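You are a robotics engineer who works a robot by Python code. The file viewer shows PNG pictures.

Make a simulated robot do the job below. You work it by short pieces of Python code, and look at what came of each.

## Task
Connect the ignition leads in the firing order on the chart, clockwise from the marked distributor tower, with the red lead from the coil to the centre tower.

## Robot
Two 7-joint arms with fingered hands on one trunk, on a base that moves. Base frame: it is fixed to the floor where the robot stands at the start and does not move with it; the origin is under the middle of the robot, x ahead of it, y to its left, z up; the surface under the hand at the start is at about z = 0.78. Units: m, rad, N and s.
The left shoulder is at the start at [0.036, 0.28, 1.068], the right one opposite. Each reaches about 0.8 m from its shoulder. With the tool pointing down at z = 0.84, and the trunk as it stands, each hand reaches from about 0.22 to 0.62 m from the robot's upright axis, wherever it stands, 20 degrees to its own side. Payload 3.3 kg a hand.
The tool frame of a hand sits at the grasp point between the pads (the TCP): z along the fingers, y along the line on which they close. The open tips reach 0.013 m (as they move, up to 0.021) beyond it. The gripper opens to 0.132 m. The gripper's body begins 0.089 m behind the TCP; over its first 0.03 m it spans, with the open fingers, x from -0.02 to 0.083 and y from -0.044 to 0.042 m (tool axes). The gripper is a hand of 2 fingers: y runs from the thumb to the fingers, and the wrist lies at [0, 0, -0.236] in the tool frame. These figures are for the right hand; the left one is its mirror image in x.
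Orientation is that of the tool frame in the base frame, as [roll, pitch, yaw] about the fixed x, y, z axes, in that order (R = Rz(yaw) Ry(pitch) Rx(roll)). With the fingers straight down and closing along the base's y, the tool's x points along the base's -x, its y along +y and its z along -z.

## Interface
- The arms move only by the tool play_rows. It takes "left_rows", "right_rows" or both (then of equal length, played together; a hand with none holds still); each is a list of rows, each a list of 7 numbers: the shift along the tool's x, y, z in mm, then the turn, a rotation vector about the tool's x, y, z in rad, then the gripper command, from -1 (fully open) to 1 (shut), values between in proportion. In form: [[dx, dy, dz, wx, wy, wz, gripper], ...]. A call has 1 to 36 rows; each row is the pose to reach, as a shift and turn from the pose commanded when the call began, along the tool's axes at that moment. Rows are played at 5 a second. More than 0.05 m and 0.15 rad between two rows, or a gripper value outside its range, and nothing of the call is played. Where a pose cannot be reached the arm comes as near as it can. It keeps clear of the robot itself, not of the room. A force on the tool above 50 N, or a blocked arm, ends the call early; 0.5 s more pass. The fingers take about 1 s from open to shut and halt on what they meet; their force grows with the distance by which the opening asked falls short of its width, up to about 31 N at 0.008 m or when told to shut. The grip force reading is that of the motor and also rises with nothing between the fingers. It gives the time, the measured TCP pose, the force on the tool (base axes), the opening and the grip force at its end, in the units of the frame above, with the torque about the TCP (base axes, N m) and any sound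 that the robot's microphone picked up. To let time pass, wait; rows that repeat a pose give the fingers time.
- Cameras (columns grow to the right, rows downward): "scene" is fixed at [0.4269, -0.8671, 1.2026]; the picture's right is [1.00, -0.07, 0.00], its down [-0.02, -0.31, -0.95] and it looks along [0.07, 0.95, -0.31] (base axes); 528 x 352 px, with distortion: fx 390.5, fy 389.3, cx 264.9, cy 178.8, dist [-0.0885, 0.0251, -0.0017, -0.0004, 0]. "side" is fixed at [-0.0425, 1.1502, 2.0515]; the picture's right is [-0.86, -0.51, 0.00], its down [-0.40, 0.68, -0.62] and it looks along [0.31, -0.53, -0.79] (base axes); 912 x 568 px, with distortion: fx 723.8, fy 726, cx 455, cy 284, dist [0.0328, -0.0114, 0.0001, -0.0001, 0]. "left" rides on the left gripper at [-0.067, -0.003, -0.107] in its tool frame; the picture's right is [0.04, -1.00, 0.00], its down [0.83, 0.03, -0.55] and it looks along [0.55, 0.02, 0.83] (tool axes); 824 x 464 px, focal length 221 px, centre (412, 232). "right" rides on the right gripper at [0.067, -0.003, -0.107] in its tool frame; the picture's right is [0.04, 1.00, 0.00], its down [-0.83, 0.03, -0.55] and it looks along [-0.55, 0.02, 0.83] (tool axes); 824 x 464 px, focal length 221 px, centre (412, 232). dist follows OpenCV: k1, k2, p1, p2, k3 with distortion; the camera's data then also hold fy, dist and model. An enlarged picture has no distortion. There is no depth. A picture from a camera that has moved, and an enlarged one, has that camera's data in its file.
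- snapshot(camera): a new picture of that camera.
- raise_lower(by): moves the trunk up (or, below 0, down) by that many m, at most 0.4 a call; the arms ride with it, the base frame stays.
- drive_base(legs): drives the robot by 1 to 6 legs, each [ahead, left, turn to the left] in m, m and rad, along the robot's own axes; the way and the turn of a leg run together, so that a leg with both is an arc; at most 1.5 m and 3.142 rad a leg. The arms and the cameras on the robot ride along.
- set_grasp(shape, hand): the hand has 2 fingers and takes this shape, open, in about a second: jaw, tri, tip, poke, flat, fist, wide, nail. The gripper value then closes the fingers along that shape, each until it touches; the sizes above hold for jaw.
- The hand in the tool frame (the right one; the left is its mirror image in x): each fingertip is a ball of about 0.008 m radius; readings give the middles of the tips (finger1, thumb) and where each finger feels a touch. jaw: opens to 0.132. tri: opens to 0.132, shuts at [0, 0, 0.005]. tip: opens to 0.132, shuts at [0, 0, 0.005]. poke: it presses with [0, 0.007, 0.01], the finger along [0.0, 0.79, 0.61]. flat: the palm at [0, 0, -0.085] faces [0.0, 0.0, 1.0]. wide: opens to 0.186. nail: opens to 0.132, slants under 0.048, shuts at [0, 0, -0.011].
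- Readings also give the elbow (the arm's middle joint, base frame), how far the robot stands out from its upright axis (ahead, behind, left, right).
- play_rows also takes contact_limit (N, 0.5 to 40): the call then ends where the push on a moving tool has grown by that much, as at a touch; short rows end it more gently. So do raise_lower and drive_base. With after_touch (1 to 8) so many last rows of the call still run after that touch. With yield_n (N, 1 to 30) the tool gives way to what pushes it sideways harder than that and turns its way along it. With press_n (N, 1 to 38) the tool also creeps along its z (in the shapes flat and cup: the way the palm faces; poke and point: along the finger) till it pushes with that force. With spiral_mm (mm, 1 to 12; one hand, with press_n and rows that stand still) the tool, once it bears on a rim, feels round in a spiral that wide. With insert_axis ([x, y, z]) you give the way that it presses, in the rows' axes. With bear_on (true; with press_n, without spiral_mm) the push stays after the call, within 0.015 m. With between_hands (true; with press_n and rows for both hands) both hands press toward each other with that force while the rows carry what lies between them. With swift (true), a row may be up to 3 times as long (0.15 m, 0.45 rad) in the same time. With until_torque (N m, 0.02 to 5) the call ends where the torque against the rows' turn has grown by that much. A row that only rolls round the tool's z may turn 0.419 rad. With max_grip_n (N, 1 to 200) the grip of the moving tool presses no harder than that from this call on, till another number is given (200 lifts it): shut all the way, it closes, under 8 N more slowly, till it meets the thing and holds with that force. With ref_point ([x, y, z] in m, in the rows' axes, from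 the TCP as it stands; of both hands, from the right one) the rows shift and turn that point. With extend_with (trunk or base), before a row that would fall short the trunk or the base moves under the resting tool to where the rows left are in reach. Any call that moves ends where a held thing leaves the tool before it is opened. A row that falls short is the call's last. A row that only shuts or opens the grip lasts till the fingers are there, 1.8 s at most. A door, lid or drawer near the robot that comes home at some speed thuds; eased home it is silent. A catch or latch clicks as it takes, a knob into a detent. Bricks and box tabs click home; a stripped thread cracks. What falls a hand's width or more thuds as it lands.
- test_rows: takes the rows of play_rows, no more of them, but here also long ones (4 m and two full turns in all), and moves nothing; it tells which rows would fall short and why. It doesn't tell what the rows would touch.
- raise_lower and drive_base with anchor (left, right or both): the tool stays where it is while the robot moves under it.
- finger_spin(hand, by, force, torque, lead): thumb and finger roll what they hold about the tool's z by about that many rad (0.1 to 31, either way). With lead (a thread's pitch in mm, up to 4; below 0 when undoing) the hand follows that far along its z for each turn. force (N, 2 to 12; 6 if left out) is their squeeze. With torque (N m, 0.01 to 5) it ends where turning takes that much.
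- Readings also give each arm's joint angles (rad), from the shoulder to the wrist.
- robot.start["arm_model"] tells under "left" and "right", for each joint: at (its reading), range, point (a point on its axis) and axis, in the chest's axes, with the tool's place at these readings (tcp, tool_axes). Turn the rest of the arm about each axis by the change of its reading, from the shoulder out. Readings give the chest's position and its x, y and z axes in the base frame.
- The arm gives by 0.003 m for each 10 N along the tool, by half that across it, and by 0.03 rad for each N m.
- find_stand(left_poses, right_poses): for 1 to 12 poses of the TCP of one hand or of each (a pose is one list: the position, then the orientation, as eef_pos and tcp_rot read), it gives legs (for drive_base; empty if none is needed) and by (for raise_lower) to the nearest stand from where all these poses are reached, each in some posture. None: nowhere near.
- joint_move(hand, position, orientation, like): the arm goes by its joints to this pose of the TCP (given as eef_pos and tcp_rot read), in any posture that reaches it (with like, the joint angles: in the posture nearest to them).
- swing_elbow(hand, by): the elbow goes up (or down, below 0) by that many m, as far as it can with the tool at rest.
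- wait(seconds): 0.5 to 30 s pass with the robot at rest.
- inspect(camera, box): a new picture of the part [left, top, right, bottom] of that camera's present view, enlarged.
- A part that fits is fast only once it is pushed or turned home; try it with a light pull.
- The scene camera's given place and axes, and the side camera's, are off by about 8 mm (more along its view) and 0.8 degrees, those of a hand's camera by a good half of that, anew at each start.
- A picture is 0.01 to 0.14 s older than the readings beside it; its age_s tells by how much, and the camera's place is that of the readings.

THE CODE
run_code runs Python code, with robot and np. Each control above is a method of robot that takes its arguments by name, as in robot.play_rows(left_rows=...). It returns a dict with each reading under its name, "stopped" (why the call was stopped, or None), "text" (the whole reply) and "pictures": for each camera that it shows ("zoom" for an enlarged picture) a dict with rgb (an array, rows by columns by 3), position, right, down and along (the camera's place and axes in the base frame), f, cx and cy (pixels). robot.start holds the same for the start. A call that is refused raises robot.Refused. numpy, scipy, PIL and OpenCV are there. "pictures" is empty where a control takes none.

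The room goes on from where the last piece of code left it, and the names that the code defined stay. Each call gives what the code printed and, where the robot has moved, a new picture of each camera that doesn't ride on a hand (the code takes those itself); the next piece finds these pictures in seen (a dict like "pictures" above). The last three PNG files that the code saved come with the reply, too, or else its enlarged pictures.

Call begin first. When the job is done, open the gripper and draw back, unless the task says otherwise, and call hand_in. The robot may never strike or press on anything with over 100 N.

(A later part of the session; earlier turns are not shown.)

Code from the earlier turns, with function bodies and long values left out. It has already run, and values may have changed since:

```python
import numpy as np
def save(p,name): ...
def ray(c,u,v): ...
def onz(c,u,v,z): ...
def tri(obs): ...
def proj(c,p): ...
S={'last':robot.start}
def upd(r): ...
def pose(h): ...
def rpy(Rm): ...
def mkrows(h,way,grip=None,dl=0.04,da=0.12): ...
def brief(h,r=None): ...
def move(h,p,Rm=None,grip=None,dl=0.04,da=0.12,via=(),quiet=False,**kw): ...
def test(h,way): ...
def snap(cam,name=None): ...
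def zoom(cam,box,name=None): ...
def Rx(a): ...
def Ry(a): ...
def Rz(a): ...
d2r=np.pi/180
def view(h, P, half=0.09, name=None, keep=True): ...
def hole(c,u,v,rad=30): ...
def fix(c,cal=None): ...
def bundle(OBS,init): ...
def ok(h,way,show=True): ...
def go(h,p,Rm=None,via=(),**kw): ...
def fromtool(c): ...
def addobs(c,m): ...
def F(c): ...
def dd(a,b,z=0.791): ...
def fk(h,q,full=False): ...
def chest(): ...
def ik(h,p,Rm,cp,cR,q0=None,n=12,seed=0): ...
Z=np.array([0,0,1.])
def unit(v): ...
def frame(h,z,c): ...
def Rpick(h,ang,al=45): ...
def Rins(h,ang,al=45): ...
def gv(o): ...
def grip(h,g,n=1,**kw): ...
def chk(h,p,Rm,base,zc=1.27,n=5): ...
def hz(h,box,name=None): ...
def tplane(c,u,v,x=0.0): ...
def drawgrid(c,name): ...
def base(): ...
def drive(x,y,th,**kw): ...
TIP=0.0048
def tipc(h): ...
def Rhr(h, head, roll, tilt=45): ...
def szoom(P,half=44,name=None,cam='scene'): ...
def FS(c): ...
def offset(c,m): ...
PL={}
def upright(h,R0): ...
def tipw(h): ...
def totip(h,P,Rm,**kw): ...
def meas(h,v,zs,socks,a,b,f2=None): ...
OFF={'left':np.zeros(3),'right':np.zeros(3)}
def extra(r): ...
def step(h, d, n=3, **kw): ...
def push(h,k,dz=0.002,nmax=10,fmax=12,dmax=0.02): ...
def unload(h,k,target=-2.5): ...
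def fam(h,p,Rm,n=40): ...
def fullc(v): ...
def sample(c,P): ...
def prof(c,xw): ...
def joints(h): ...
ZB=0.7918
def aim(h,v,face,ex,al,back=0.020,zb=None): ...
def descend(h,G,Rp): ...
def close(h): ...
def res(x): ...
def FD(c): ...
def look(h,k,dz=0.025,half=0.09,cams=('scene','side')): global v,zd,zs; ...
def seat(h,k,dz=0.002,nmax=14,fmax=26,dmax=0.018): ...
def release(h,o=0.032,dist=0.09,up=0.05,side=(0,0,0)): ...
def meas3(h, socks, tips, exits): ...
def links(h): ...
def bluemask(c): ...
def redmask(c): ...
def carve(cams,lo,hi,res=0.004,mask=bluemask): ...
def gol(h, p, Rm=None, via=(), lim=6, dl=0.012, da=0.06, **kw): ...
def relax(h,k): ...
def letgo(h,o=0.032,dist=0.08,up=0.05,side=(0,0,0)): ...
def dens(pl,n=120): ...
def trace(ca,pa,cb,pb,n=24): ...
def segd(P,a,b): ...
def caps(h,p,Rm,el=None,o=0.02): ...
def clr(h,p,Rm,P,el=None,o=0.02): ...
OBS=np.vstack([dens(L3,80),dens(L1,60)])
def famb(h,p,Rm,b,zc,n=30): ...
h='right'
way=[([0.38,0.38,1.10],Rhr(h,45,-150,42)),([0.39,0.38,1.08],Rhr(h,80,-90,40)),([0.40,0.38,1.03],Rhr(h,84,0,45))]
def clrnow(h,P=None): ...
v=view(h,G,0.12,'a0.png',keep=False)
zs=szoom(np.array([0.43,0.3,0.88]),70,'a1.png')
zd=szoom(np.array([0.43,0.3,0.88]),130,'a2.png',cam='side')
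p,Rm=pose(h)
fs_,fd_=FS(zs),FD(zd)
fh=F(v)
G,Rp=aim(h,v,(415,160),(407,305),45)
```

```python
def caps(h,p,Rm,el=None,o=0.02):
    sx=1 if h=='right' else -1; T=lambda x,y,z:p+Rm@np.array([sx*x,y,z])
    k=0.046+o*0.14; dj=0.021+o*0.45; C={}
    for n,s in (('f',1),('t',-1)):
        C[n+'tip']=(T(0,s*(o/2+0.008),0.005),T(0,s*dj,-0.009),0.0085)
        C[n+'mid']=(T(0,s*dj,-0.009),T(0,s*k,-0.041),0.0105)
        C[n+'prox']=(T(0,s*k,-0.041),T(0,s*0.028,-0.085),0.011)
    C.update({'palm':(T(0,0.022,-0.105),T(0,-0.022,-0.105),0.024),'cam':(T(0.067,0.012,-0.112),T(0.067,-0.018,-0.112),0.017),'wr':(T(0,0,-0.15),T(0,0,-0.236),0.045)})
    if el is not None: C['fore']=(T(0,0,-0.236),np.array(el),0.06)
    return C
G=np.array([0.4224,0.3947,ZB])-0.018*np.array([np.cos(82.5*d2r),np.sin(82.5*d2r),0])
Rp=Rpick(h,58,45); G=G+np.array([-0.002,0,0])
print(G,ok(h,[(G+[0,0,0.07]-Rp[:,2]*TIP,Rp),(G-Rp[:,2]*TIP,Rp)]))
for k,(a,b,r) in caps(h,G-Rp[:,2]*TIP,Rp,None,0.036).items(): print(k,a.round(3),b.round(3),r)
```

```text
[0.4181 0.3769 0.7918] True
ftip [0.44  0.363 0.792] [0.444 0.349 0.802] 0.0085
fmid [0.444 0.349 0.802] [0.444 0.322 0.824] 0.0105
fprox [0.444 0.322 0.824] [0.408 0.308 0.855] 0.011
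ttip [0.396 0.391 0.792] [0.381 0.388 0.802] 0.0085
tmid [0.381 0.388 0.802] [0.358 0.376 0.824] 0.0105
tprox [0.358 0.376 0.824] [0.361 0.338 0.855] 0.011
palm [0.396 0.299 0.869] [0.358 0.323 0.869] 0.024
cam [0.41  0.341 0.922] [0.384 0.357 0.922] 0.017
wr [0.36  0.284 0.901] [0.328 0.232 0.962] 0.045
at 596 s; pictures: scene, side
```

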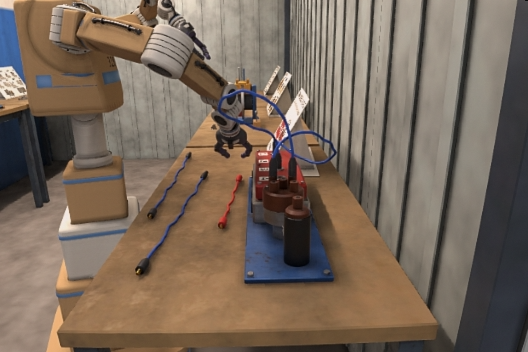

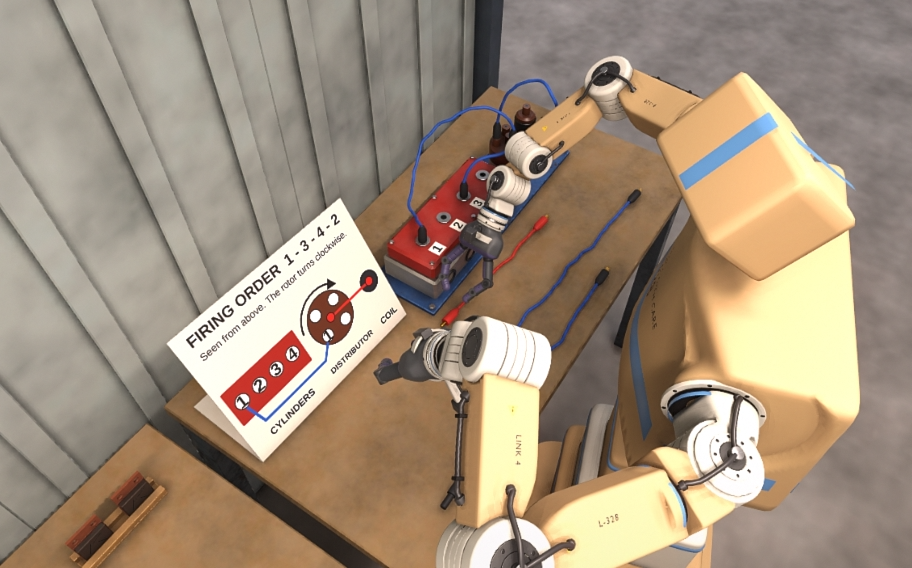

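```python
gol(h,G+[0,0,0.07]-Rp[:,2]*TIP,Rp,lim=4); clrnow(h)
gol(h,G+[0,0,0.014]-Rp[:,2]*TIP,Rp,lim=3,dl=0.008); clrnow(h)
v=view(h,tipc(h),0.07,'a0.png',keep=False)
zs=szoom(np.array([0.43,0.33,0.83]),50,'a1.png'); zd=szoom(np.array([0.43,0.34,0.82]),90,'a2.png',cam='side')
```

```text
right t 598.5 pos [0.4158, 0.3746, 0.8659] rot [-3.14, -0.781, 1.013] F [-1.0, 0.2, -0.2] T [0.0, -0.03, 0.02] open 0.0358 gf 0.0 stop None
clear {'ftip': 0.212, 'fmid': 0.196, 'fprox': 0.196, 'ttip': 0.276, 'tmid': 0.284, 'tprox': 0.251, 'palm': 0.186, 'cam': 0.225, 'wr': 0.147, 'fore': 0.069}
right [1.192, 0.848, -1.831, 1.836, -0.236, -0.391, 2.976] elbow [0.2641, 0.0122, 1.1715]
right t 601.4 pos [0.4156, 0.3728, 0.8086] rot [3.14, -0.789, 1.009] F [-0.7, 0.1, 0.1] T [0.0, 0.05, -0.01] open 0.0358 gf 0.0 stop None
clear {'ftip': 0.22, 'fmid': 0.199, 'fprox': 0.199, 'ttip': 0.283, 'tmid': 0.29, 'tprox': 0.259, 'palm': 0.192, 'cam': 0.218, 'wr': 0.151, 'fore': 0.071}
right [1.007, 0.773, -1.799, 1.641, -0.096, -0.323, 2.833] elbow [0.251, 0.0269, 1.1373]
at 601 s; pictures: scene, side, a0.png, a1.png, a2.png
```

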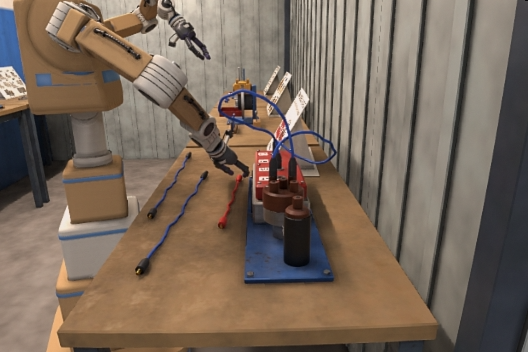

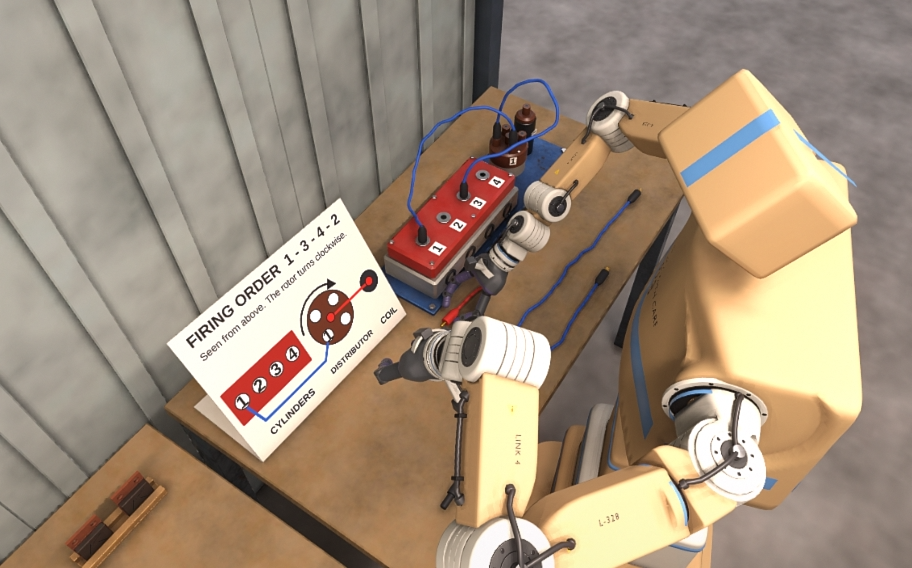

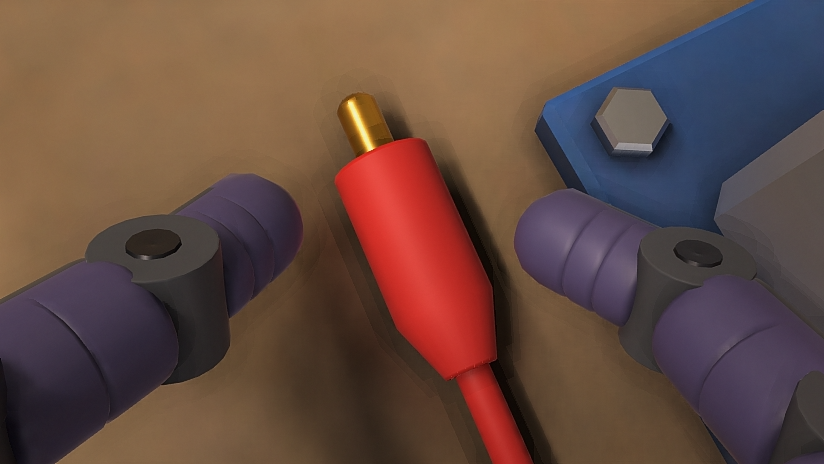

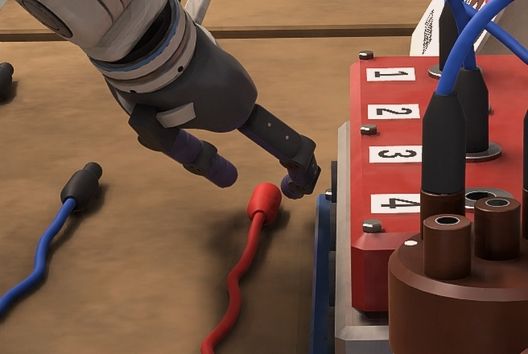

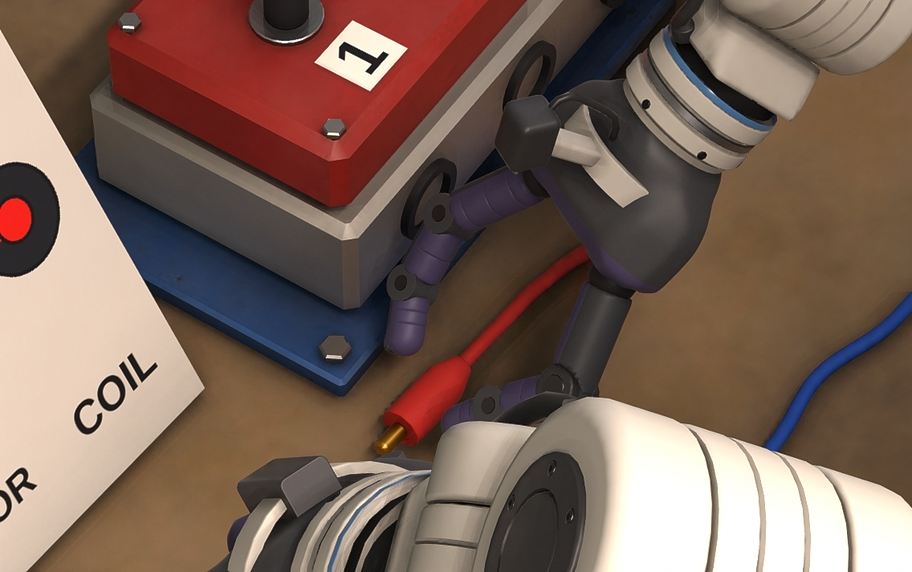

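```python
for i in range(2):
    r=move(h,G+[0,0,-0.007]-Rp[:,2]*TIP,Rp,dl=0.002,contact_limit=3.5)
    print('tipc',tipc(h),'err',(tipc(h)-G)*1000)
    if tipc(h)[2]<G[2]+0.004: break
close(h)
v=view(h,tipc(h),0.07,'a0.png',keep=False)
zs=szoom(np.array([0.43,0.33,0.83]),50,'a1.png')
```

```text
right t 604.0 pos [0.416, 0.3748, 0.7927] rot [-3.141, -0.789, 1.009] F [0.1, 1.0, -0.7] T [0.01, -0.01, 0.04] open 0.0289 gf 7.9 stop stopped in row 11 (right hand): the force on the tool changed by as much as was asked; the commanded pose now lies on the row's line, as far along as the tool got
tipc [0.4178 0.3777 0.7893] err [-0.2384  0.8303 -2.4819]
right t 606.5 pos [0.4164, 0.3754, 0.7936] rot [3.14, -0.789, 1.009] F [0.2, -0.5, -0.1] T [-0.01, 0.04, -0.03] open 0.0199 gf 0.0 stop None
  tips [[0.0001, 0.0186, 0.0058], [-0.0001, -0.0191, 0.0052]]
right t 608.2 pos [0.4165, 0.374, 0.7947] rot [3.14, -0.789, 1.009] F [0.3, 0.5, -0.1] T [-0.01, -0.02, 0.0] open 0.0169 gf 31.0 stop None
  tips [[0.0001, 0.0136, 0.0042], [0.0009, -0.0156, 0.004]]
[[-0.0012, 0.0095, 0.0029], [0.0015, -0.0097, 0.0035]]
at 608 s; pictures: scene, side, a0.png, a1.png
```

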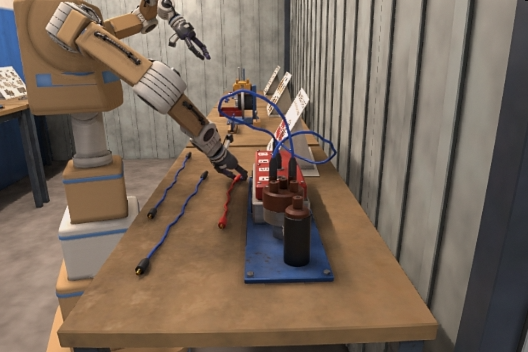

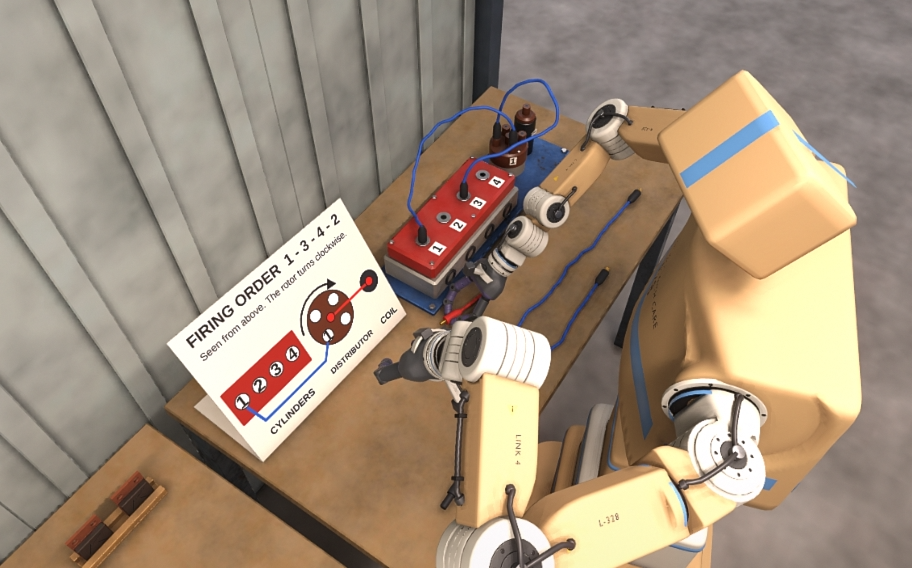

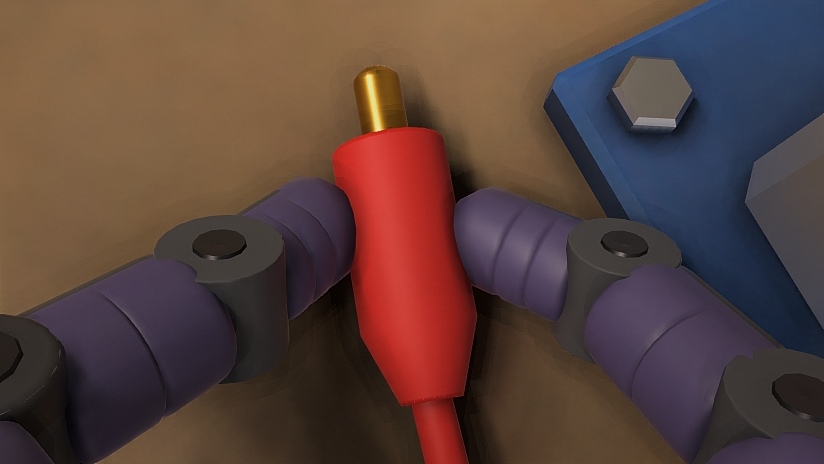

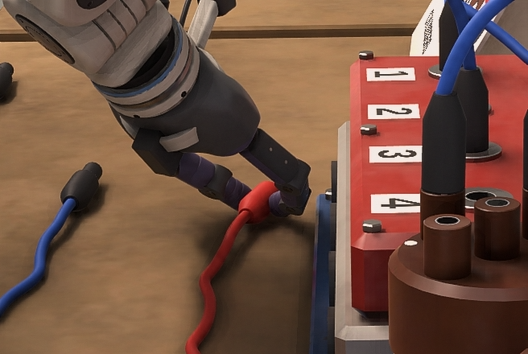

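```python
p,Rm=pose(h)
R2=Rpick(h,66,45)
gol(h,p+[-0.042,0.004,0.003],R2,via=[(p+[-0.003,0,0.004],Rm)],lim=4)
step(h,[0,0,-0.002],2)
grip(h,gv(0.034),3)
p,Rm=pose(h); gol(h,p+[0,0,0.04],Rm,lim=4)
v=view(h,tipc(h)-[0,0,0.04],0.09,'a0.png',keep=False); joints(h)
```

```text
right t 610.9 pos [0.3762, 0.3778, 0.7968] rot [-3.14, -0.783, 1.144] F [-0.2, -0.8, -0.7] T [0.01, 0.03, 0.0] open 0.017 gf 30.7 stop None
right t 612.8 pos [0.3749, 0.3786, 0.7954] rot [-3.14, -0.783, 1.143] F [-0.3, 0.6, 0.8] T [0.0, 0.0, 0.04] open 0.0341 gf 0.0 stop None
  tips [[-0.0002, 0.0248, 0.0049], [0.0003, -0.0254, 0.0048]]
right t 614.8 pos [0.376, 0.3781, 0.8352] rot [-3.14, -0.783, 1.143] F [0.3, -0.9, -0.6] T [0.03, 0.01, 0.02] open 0.0339 gf 0.0 stop None
right [1.031, 0.852, -1.778, 1.81, -0.18, -0.321, 2.77] elbow [0.2497, 0.0058, 1.1482]
at 615 s; pictures: scene, side, a0.png
```

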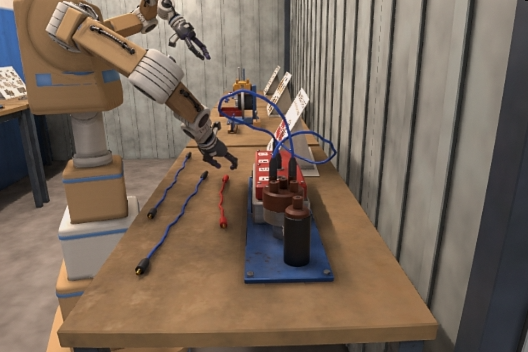

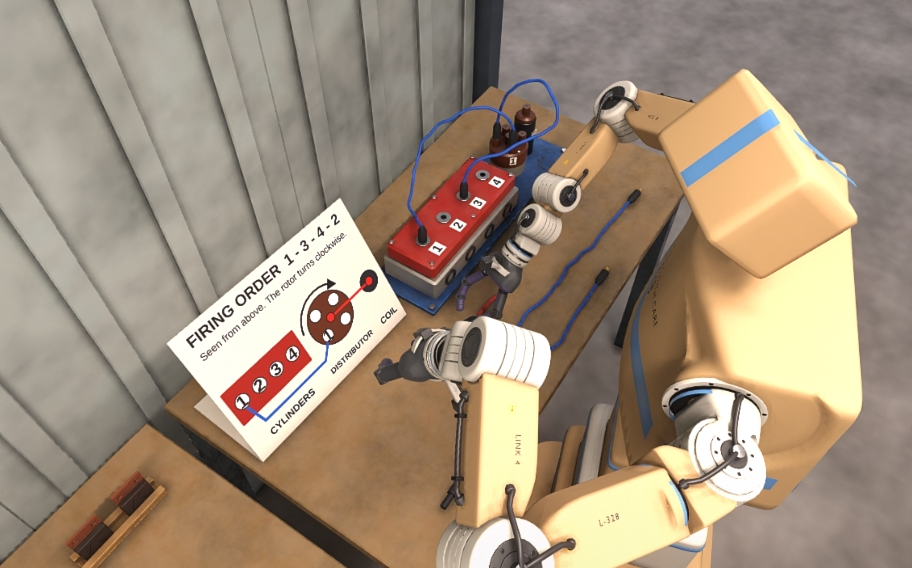

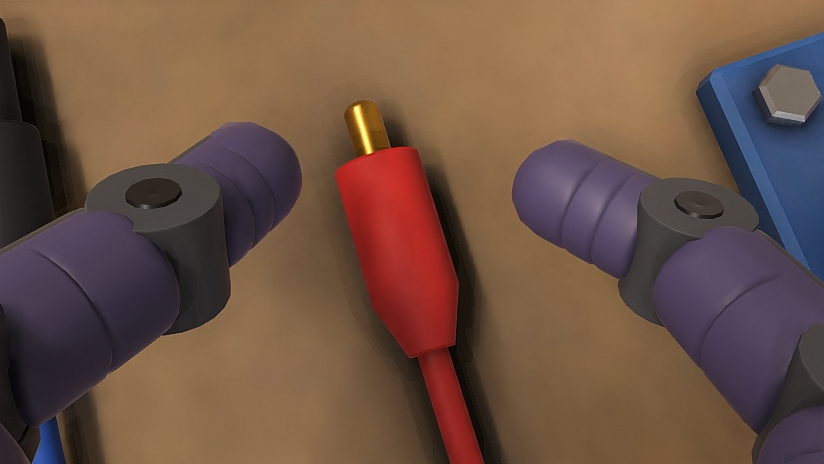

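```python
G,Rp=aim(h,v,(376,163),(430,350),43,back=0.021)
gol(h,G+[0,0,0.035]-Rp[:,2]*TIP,Rp,lim=4); clrnow(h)
v=descend(h,G,Rp); clrnow(h)
close(h)
v=view(h,tipc(h),0.07,'a1.png',keep=False)
```

```text
face [0.3782 0.3984 0.7918] exit [0.3737 0.3577 0.7918] len 0.04096134551494018 heading 83.61734077616325
right t 616.4 pos [0.3738, 0.3723, 0.8317] rot [3.134, -0.747, 1.465] F [0.6, -0.2, 0.8] T [-0.02, 0.0, 0.0] open 0.0339 gf 0.1 stop None
clear {'ftip': 0.251, 'fmid': 0.224, 'fprox': 0.213, 'ttip': 0.309, 'tmid': 0.297, 'tprox': 0.254, 'palm': 0.192, 'cam': 0.237, 'wr': 0.114, 'fore': 0.056}
right [1.136, 0.812, -1.805, 1.627, -0.353, 0.031, 2.594] elbow [0.2651, 0.0184, 1.1613]
right t 617.2 pos [0.3755, 0.3765, 0.8051] rot [-3.133, -0.747, 1.458] F [0.1, 0.2, -0.4] T [0.02, 0.01, -0.02] open 0.0339 gf 0.0 stop None
right t 619.5 pos [0.3761, 0.3744, 0.7939] rot [3.141, -0.756, 1.46] F [-0.3, 0.1, 0.8] T [-0.01, 0.05, 0.04] open 0.035 gf 0.0 stop stopped in row 9 (right hand): the force on the tool changed by as much as was asked; the commanded pose now lies on the row's line, as far along as the tool got
tipc [0.3765 0.3777 0.7904] err [ 0.5659  0.1789 -1.3924]
clear {'ftip': 0.258, 'fmid': 0.228, 'fprox': 0.224, 'ttip': 0.319, 'tmid': 0.308, 'tprox': 0.262, 'palm': 0.2, 'cam': 0.236, 'wr': 0.12, 'fore': 0.057}
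right [1.047, 0.745, -1.799, 1.482, -0.291, 0.087, 2.532] elbow [0.259, 0.0331, 1.1382]
right t 621.4 pos [0.3764, 0.3737, 0.7948] rot [3.139, -0.756, 1.46] F [-0.2, -0.3, -0.2] T [-0.02, -0.04, 0.0] open 0.0194 gf 0.1 stop None
  tips [[0.0001, 0.0186, 0.0048], [0.0005, -0.0192, 0.0051]]
right t 622.7 pos [0.376, 0.3739, 0.7946] rot [3.139, -0.756, 1.46] F [-0.7, -0.4, 0.2] T [0.01, 0.03, 0.0] open 0.012 gf 31.1 stop None
  tips [[-0.0008, 0.0143, 0.0048], [0.0005, -0.0128, 0.004]]
[[0.0, 0.0107, 0.005], [-0.0012, -0.0088, 0.0042]]
at 623 s; pictures: scene, side, a0.png, a1.png
```

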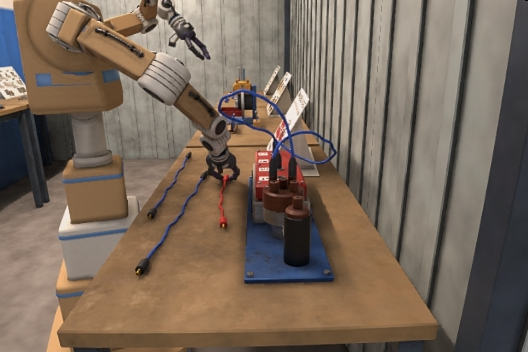

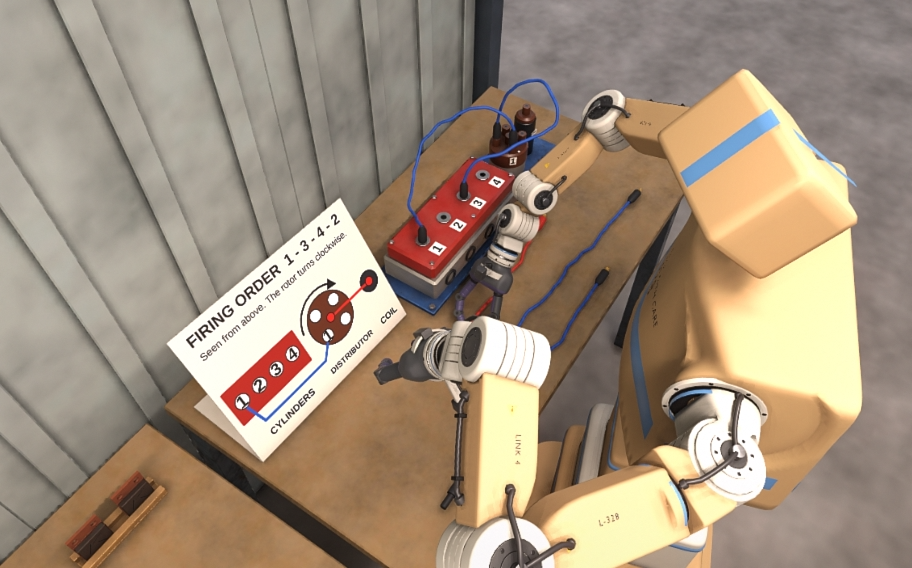

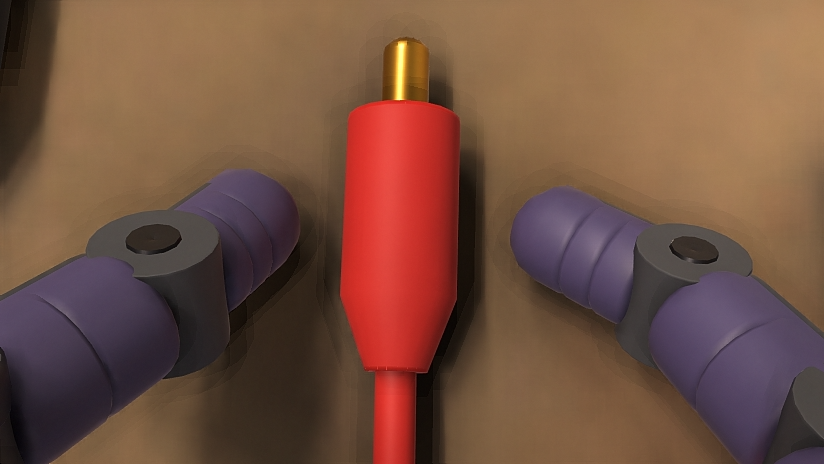

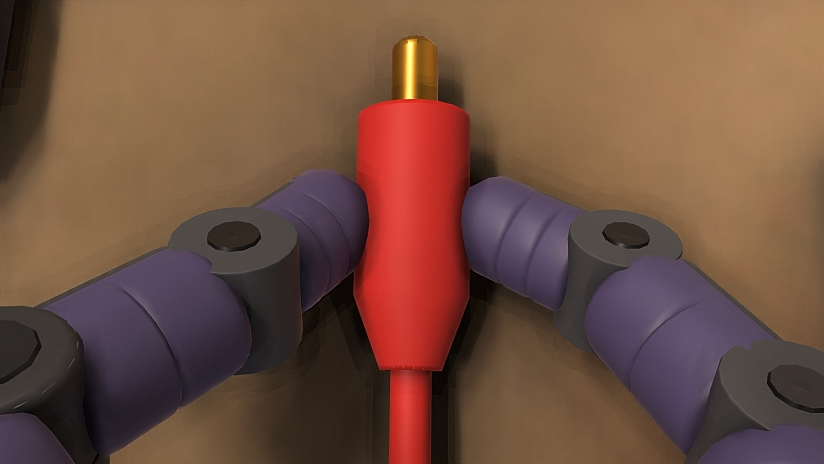

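```python
PL[h]=dict(tip=np.array([0.0256,0,0.0287]),ax=np.array([np.cos(43*d2r),0,np.sin(43*d2r)]))
p,Rm=pose(h)
gol(h,[0.376,0.375,0.90],Rm,lim=4); clrnow(h)
gol(h,[0.38,0.38,1.02],Rhr(h,84,-15,43),lim=4); clrnow(h)
gol(h,[0.39,0.40,1.14],Rhr(h,84,-25,43),lim=4); clrnow(h)
zs=szoom(np.array([0.38,0.25,1.0]),110,'a1.png')
```

```text
right t 627.4 pos [0.3757, 0.3743, 0.9009] rot [3.139, -0.756, 1.46] F [0.7, -0.1, -0.8] T [-0.01, 0.03, 0.01] open 0.012 gf 31.2 stop None
clear {'ftip': 0.254, 'fmid': 0.22, 'fprox': 0.209, 'ttip': 0.288, 'tmid': 0.284, 'tprox': 0.247, 'palm': 0.192, 'cam': 0.242, 'wr': 0.12, 'fore': 0.069}
right [1.264, 0.899, -1.721, 1.808, -0.511, 0.003, 2.712] elbow [0.264, 0.0013, 1.1969]
right t 632.8 pos [0.3806, 0.3826, 1.0197] rot [2.905, -0.721, 1.821] F [0.8, -0.7, -0.5] T [0.05, -0.02, 0.03] open 0.0119 gf 31.2 stop None
clear {'ftip': 0.275, 'fmid': 0.254, 'fprox': 0.237, 'ttip': 0.288, 'tmid': 0.276, 'tprox': 0.249, 'palm': 0.217, 'cam': 0.287, 'wr': 0.185, 'fore': 0.118}
right [1.543, 0.944, -1.623, 1.963, -0.761, 0.089, 2.704] elbow [0.2689, -0.0097, 1.2592]
right t 638.3 pos [0.39, 0.3999, 1.1388] rot [2.772, -0.664, 2.025] F [0.7, -0.6, -0.2] T [0.03, 0.0, -0.02] open 0.0119 gf 31.2 stop None
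clear {'ftip': 0.326, 'fmid': 0.32, 'fprox': 0.31, 'ttip': 0.322, 'tmid': 0.312, 'tprox': 0.305, 'palm': 0.291, 'cam': 0.365, 'wr': 0.273, 'fore': 0.185}
right [1.85, 0.859, -1.532, 1.913, -0.967, 0.288, 2.759] elbow [0.2775, 0.014, 1.3215]
at 639 s; pictures: scene, side, a1.png
```

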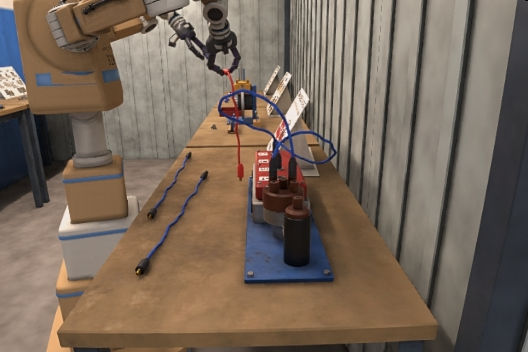

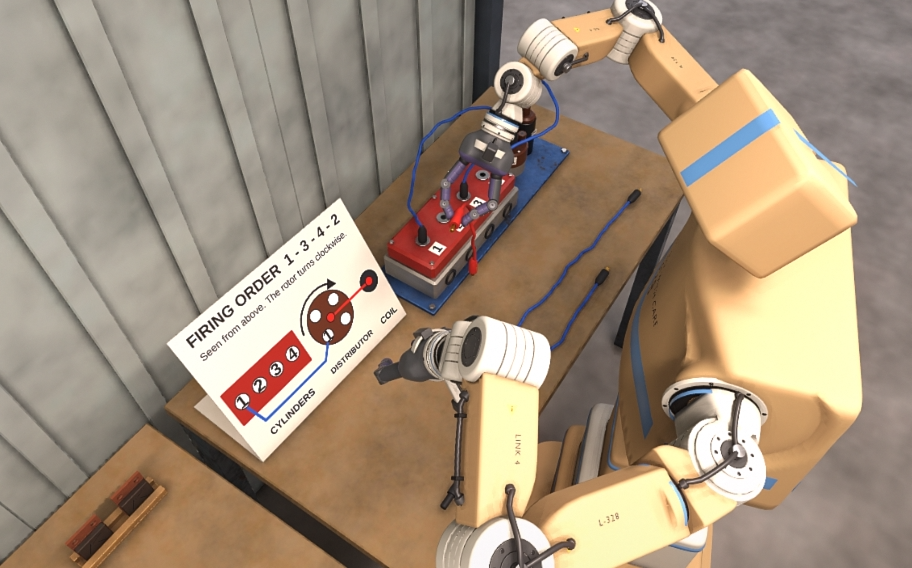

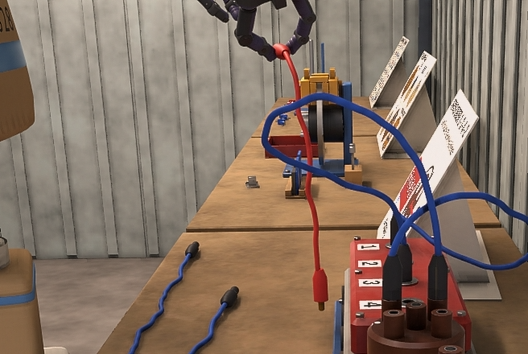

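```python
drive(-0.21,0.42,15)
p,Rm=pose(h)
gol(h,p+[0.01,0,0.0],Rhr(h,84,-60,45),lim=4,da=0.05); joints(h)
gol(h,p+[0.02,-0.02,-0.01],Rhr(h,84,-110,47),lim=4,da=0.05); joints(h)
zs=szoom(np.array([0.33,0.3,1.07]),110,'a1.png')
v=view(h,tipc(h),0.09,'a0.png',keep=False)
```

```text
base [-0.209, 0.4185, 0.261] stop None L [0.1617, 0.7037, 1.1792] R [0.2518, 0.3995, 1.1401]
right t 645.4 pos [0.2609, 0.3984, 1.1394] rot [2.428, -0.362, 2.644] F [0.5, -0.5, -0.9] T [0.02, 0.0, 0.02] open 0.012 gf 31.7 stop None
right [1.852, 0.874, -1.574, 1.88, -0.904, 0.307, 2.108] elbow [0.1338, 0.0064, 1.3229]
right t 649.7 pos [0.2711, 0.3807, 1.1303] rot [2.353, 0.248, -3.001] F [0.9, 0.1, -0.4] T [-0.02, 0.03, 0.02] open 0.012 gf 31.6 stop None
right [1.876, 0.942, -1.688, 1.868, -0.798, 0.353, 1.168] elbow [0.1246, -0.0116, 1.3162]
at 651 s; pictures: scene, side, a1.png, a0.png
```

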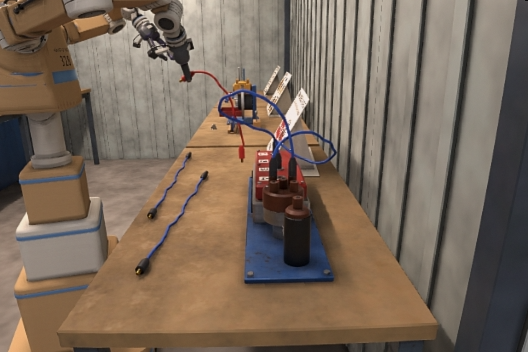

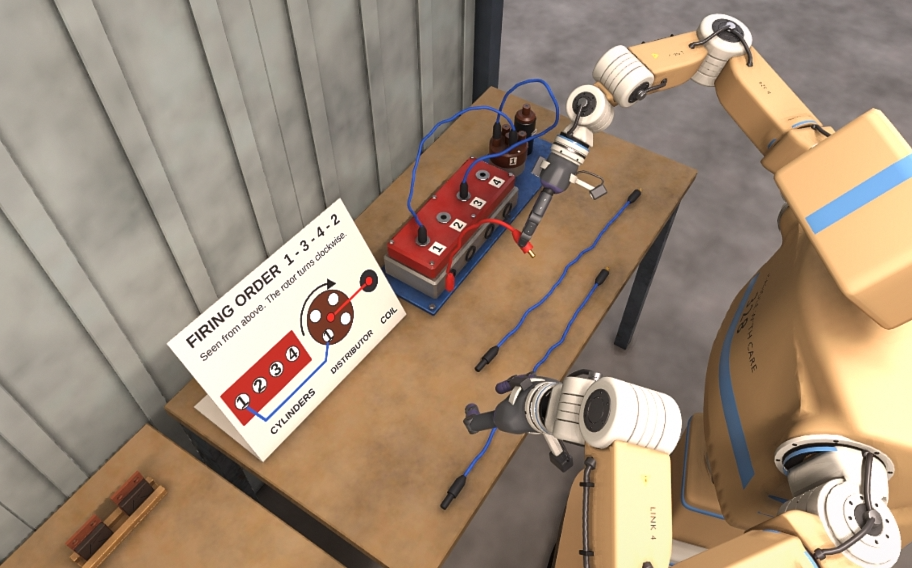

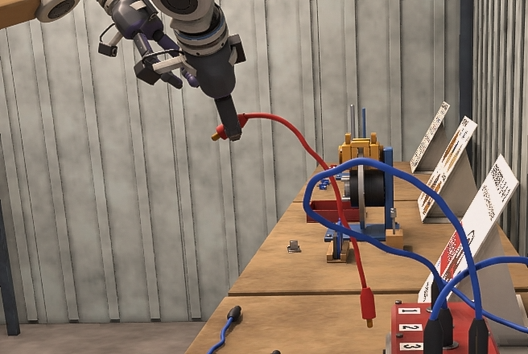

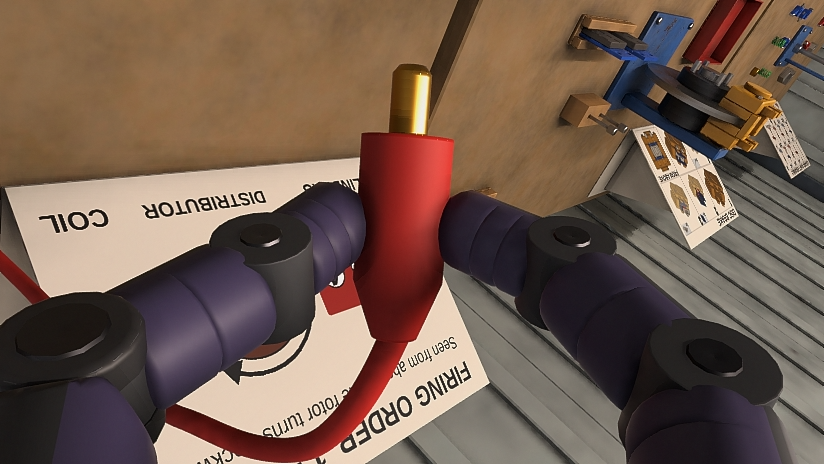

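```python
p,Rm=pose(h)
gol(h,[0.255,0.37,1.13],Rhr(h,84,-150,47),lim=4,da=0.05); joints(h)
gol(h,[0.25,0.36,1.13],Rhr(h,84,-180,47),lim=4,da=0.05); joints(h)
zs=szoom(np.array([0.33,0.3,1.07]),110,'a1.png'); zd=szoom(np.array([0.33,0.36,1.07]),170,'a2.png',cam='side')
v=view(h,tipc(h),0.09,'a0.png',keep=False)
```

```text
right t 657.2 pos [0.257, 0.3699, 1.1292] rot [2.651, 0.69, -2.375] F [-0.2, 0.3, -1.1] T [-0.03, 0.02, 0.02] open 0.012 gf 30.9 stop None
right [1.962, 0.998, -1.782, 1.96, -0.744, 0.347, 0.51] elbow [0.1136, -0.0243, 1.3239]
right t 660.2 pos [0.2497, 0.3613, 1.1319] rot [3.141, 0.821, -1.679] F [-0.4, 0.1, 0.3] T [-0.03, 0.0, -0.01] open 0.0129 gf 31.3 stop None
right [1.991, 1.035, -1.803, 1.998, -0.747, 0.356, -0.003] elbow [0.1024, -0.0358, 1.3265]
at 662 s; pictures: scene, side, a1.png, a2.png, a0.png
```

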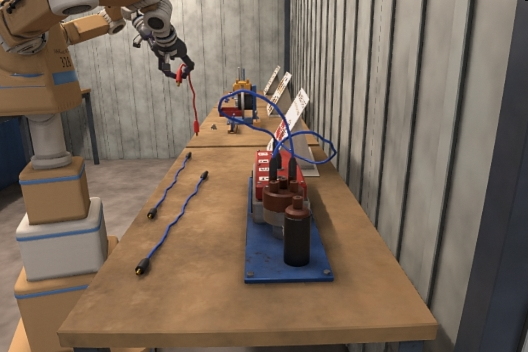

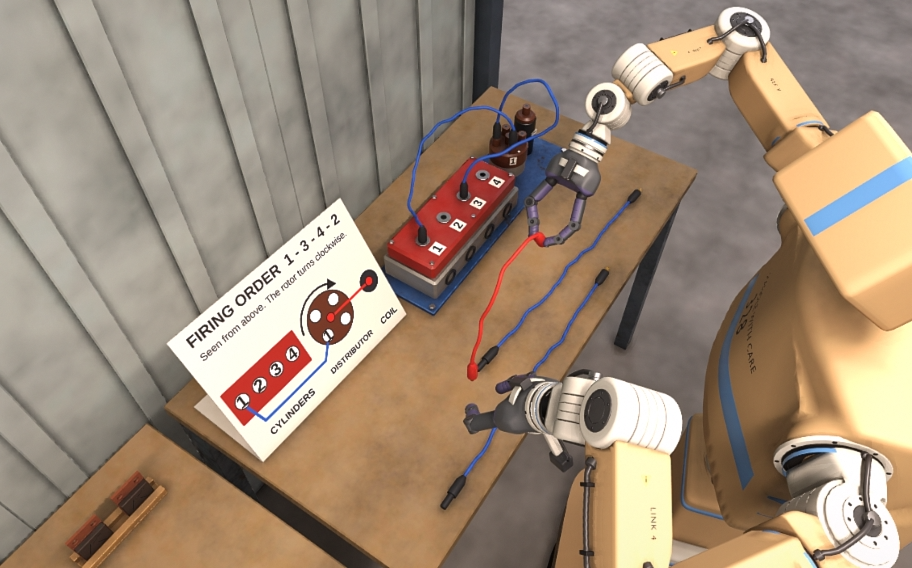

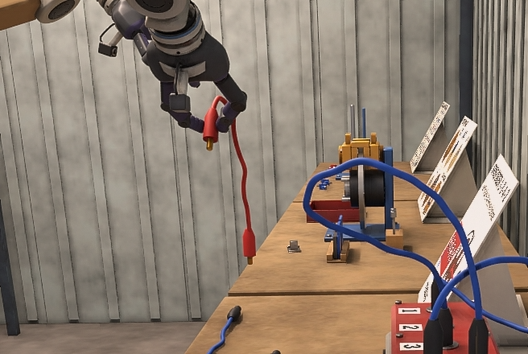

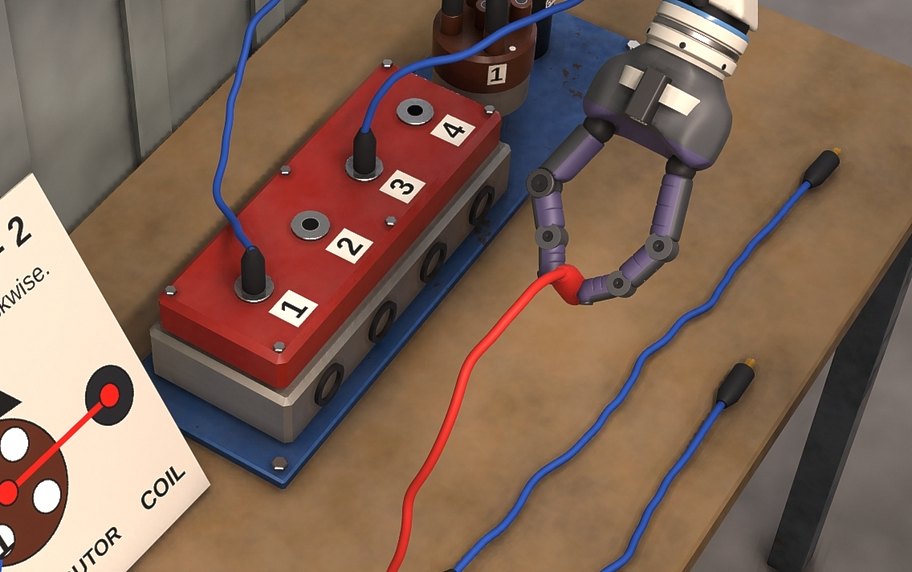

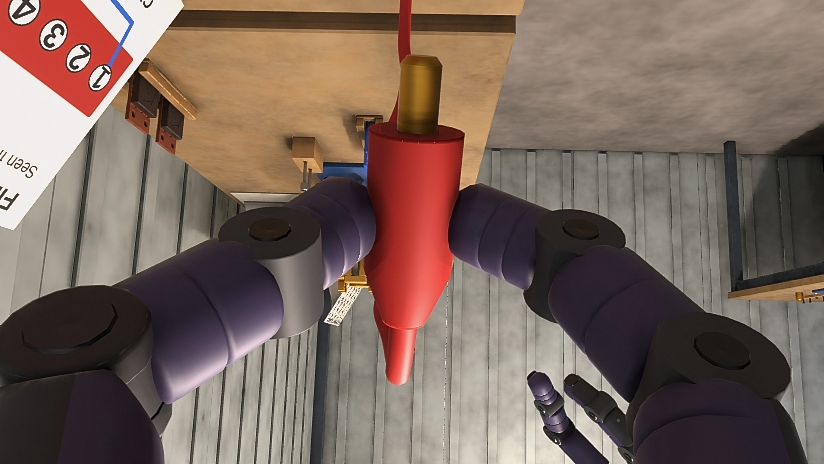

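```python
def Rb(h,b,n,al):
    b=unit(np.array(b,float)); n=np.array(n,float); n=unit(n-b*(n@b)); a=al*d2r
    return frame(h,b*np.sin(a)+n*np.cos(a),b*np.cos(a)-n*np.sin(a))
def Rsw(h,ang,roll,sw,al=43):
    # boot lying along azimuth ang; roll (deg) about the boot turns n from -Z to the boot's left(+)/right(-); sw = dip of the boot
    t=np.array([np.cos(ang*d2r),np.sin(ang*d2r),0]); l=np.cross(Z,t)
    b=t*np.cos(sw*d2r)-Z*np.sin(sw*d2r); dn=-t*np.sin(sw*d2r)-Z*np.cos(sw*d2r)
    return Rb(h,b,dn*np.cos(roll*d2r)+l*np.sin(roll*d2r),al)
print(np.abs(Rsw(h,-96,0,0)-Rpick(h,-96,43)).max(),np.abs(Rsw(h,-96,90,90)-Rins(h,-6,43)).max())
fs_,fd_=FS(zs),FD(zd)
print('held tip',tri([(fs_,209,148),(F(v),421,58)]))
poses=[([0.37,0.2,0.83],Rpick(h,-90,8)),([0.37,0.2,0.795],Rpick(h,-90,43)),([0.37,0.2,0.85],Rsw(h,-90,45,8)),([0.36,0.2,0.90],Rsw(h,-90,88,30)),([0.35,0.2,1.0],Rsw(h,-90,90,70))]
for b in [(-0.12,0.55,0),(-0.15,0.6,-15),(-0.2,0.5,0),(-0.1,0.45,15),(-0.2,0.55,-20)]:
    print(b)
    for p_,R_ in poses:
        c=chk(h,p_,R_,b,1.25,n=6); print('   ',c)
```

```text
1.1102230246251565e-16 1.1102230246251565e-16
held tip (array([0.2468, 0.3461, 1.1   ]), [1.2, 1.2])
(-0.12, 0.55, 0)
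    ('0.25', array([ 0.85,  0.02, -0.25,  0.74,  1.21, -1.64,  2.07]), array([0.14, 0.27, 1.08]))
    ('0.32', array([ 0.97,  0.  , -0.89,  0.36, -0.5 , -1.49, -2.19]), array([0.15, 0.29, 1.1 ]))
    ('0.34', array([ 0.72,  0.55, -1.21,  1.57, -0.22, -1.67, -1.6 ]), array([0.08, 0.14, 1.06]))
    ('0.22', array([ 1.  ,  0.65, -1.71,  1.78, -0.43, -1.78, -0.29]), array([0.11, 0.12, 1.11]))
    ('0.26', array([ 0.29,  0.63, -0.49,  2.25,  0.45, -1.62, -1.54]), array([-0.  ,  0.11,  1.02]))
(-0.15, 0.6, -15)
    None
    None
    ('0.61', array([ 0.97,  0.21, -1.37,  1.  , -0.28, -1.27, -1.67]), array([0.03, 0.23, 1.09]))
    ('0.62', array([ 0.9 ,  0.34, -1.67,  1.27,  0.84, -1.24, -1.64]), array([-0.01,  0.2 ,  1.07]))
    ('0.65', array([ 0.6 ,  0.26, -0.21,  1.73, -0.79, -1.35, -0.95]), array([-0.04,  0.21,  1.03]))
(-0.2, 0.5, 0)
    None
    None
    ('0.53', array([ 0.92,  0.24, -1.24,  1.04, -0.35, -1.48, -1.53]), array([0.06, 0.18, 1.08]))
    ('0.39', array([ 1.06,  0.4 , -1.79,  1.39,  0.18, -1.61, -0.85]), array([0.06, 0.13, 1.11]))
    ('0.44', array([ 0.57,  0.45, -0.64,  1.9 ,  0.36, -1.56, -1.46]), array([-0.01,  0.11,  1.03]))
(-0.1, 0.45, 15)
    ('0.22', array([ 1.5 ,  0.67, -1.97,  1.49, -1.25, -0.09, -0.47]), array([0.27, 0.09, 1.22]))
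    None
    ('0.00', array([ 0.16, -0.4 , -0.14,  1.63,  1.47, -0.33,  2.26]), array([0.03, 0.32, 0.99]))
    None
    None
(-0.2, 0.55, -20)
    None
    None
    None
    ('0.35', array([ 0.95, -0.05, -1.59,  0.76,  0.46, -1.07, -1.39]), array([-0.04,  0.24,  1.08]))
    ('0.65', array([ 1.05,  0.25, -0.88,  1.33, -0.77, -1.1 , -0.46]), array([-0.05,  0.14,  1.12]))
at 662 s; pictures: none, as the robot has not moved
```

```python
c=robot.start['pictures']['scene']
print('plate corners',onz(c,246,278,0.793),onz(c,333,278,0.793),'bench corners',onz(c,57,335,0.783),onz(c,439,327,0.783),'b2 pin',onz(c,139,272,0.79))
poses=[([0.39,-0.29,1.14],Rpick(h,0,30)),([0.5,-0.29,0.93],Rpick(h,0,30)),([0.57,-0.295,0.795],Rpick(h,0,43)),([0.57,-0.29,0.85],Rsw(h,0,45,8)),([0.55,-0.29,0.90],Rsw(h,0,88,30)),([0.53,-0.27,1.0],Rsw(h,0,90,70)),([0.517,-0.06,0.96],Rins(h,87,43))]
for b in [(-0.13,-0.05,15),(-0.1,-0.05,25),(-0.06,-0.03,25)]:
    print(b)
    for p_,R_ in poses:
        c=chk(h,p_,R_,b,1.25,n=6); print('   ',c)
```

```text
plate corners [ 0.4378 -0.2245  0.793 ] [ 0.6029 -0.2375  0.793 ] bench corners [ 0.1357 -0.3589  0.783 ] [ 0.7447 -0.3823  0.783 ] b2 pin [ 0.2273 -0.186   0.79  ]
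(-0.13, -0.05, 15)
    ('0.15', array([-0.47,  2.42,  0.69,  2.08, -1.09,  0.12, -1.72]), array([ 0.13, -0.46,  1.44]))
    ('0.44', array([ 1.56,  0.81, -1.78,  1.47, -1.03, -0.39, -2.29]), array([ 0.23, -0.44,  1.24]))
    ('0.55', array([ 0.55,  0.15,  0.1 ,  0.92,  0.01, -0.74,  1.68]), array([ 0.14, -0.32,  1.02]))
    ('0.76', array([ 1.12,  0.78, -1.78,  0.8 , -0.05,  0.36, -2.19]), array([ 0.21, -0.44,  1.14]))
    ('0.72', array([ 0.9 ,  0.85, -1.32,  0.75, -0.08,  0.7 , -1.66]), array([ 0.18, -0.47,  1.12]))
    ('0.55', array([ 1.55,  0.74, -1.85,  0.59, -0.77,  0.97, -1.21]), array([ 0.23, -0.42,  1.24]))
    ('0.17', array([ 1.4 ,  0.18, -2.28,  0.2 ,  0.  ,  1.16, -0.03]), array([ 0.25, -0.27,  1.18]))
(-0.1, -0.05, 25)
    ('0.10', array([-0.03,  2.31,  0.36,  2.42, -1.12,  0.15, -1.55]), array([ 0.16, -0.47,  1.45]))
    ('0.31', array([ 1.49,  1.19, -1.66,  1.87, -1.16, -0.54, -2.11]), array([ 0.27, -0.47,  1.24]))
    ('0.57', array([ 0.2 ,  0.17,  0.35,  1.4 , -0.04, -0.9 ,  1.7 ]), array([ 0.14, -0.31,  0.97]))
    ('0.77', array([ 0.86,  1.22, -1.56,  1.3 ,  0.03,  0.14, -2.24]), array([ 0.24, -0.49,  1.17]))
    ('1.21', array([ 0.16,  1.17, -0.6 ,  1.24, -0.1 ,  0.52, -1.74]), array([ 0.19, -0.51,  1.13]))
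    ('0.57', array([ 1.25,  1.31, -1.3 ,  1.24, -0.9 ,  0.6 , -1.2 ]), array([ 0.24, -0.5 ,  1.22]))
    ('0.62', array([ 1.36,  0.8 , -1.47,  1.09, -0.85,  0.47, -0.68]), array([ 0.32, -0.37,  1.2 ]))
(-0.06, -0.03, 25)
    None
    ('0.31', array([-0.84,  2.18,  0.24,  2.1 , -0.65, -0.48, -1.86]), array([ 0.31, -0.43,  1.34]))
    ('0.54', array([ 0.06,  0.14,  0.43,  1.58, -0.13, -0.94,  1.75]), array([ 0.14, -0.3 ,  0.96]))
    ('0.74', array([ 0.71,  1.34, -1.49,  1.47,  0.11,  0.09, -2.26]), array([ 0.25, -0.5 ,  1.18]))
    ('1.10', array([ 0.17,  1.35, -0.99,  1.38,  0.37,  0.48, -1.49]), array([ 0.22, -0.51,  1.17]))
    ('0.60', array([ 0.78,  1.46, -0.85,  1.46, -0.86,  0.57, -1.16]), array([ 0.25, -0.51,  1.23]))
    ('0.63', array([ 1.26,  0.97, -1.37,  1.41, -0.83,  0.35, -0.61]), array([ 0.34, -0.4 ,  1.2 ]))
at 662 s; pictures: none, as the robot has not moved
```

```python
drive(-0.21,-0.05,15)
p,Rm=pose(h)
way=[([0.29,-0.20,1.14],Rhr(h,70,-200,40)),([0.32,-0.27,1.14],Rhr(h,40,-270,30)),([0.34,-0.29,1.14],Rpick(h,0,30))]
print(ok(h,way)); joints(h)
zs=szoom(np.array([0.33,-0.1,1.0]),170,'a1.png')
```

```text
base [-0.209, -0.0531, 0.26] stop None L [0.1628, 0.2325, 1.1799] R [0.2485, -0.1126, 1.1308]
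True
right [1.99, 1.035, -1.805, 1.997, -0.745, 0.356, -0.003] elbow [0.101, -0.5024, 1.3258]
at 666 s; pictures: scene, side, a1.png
```

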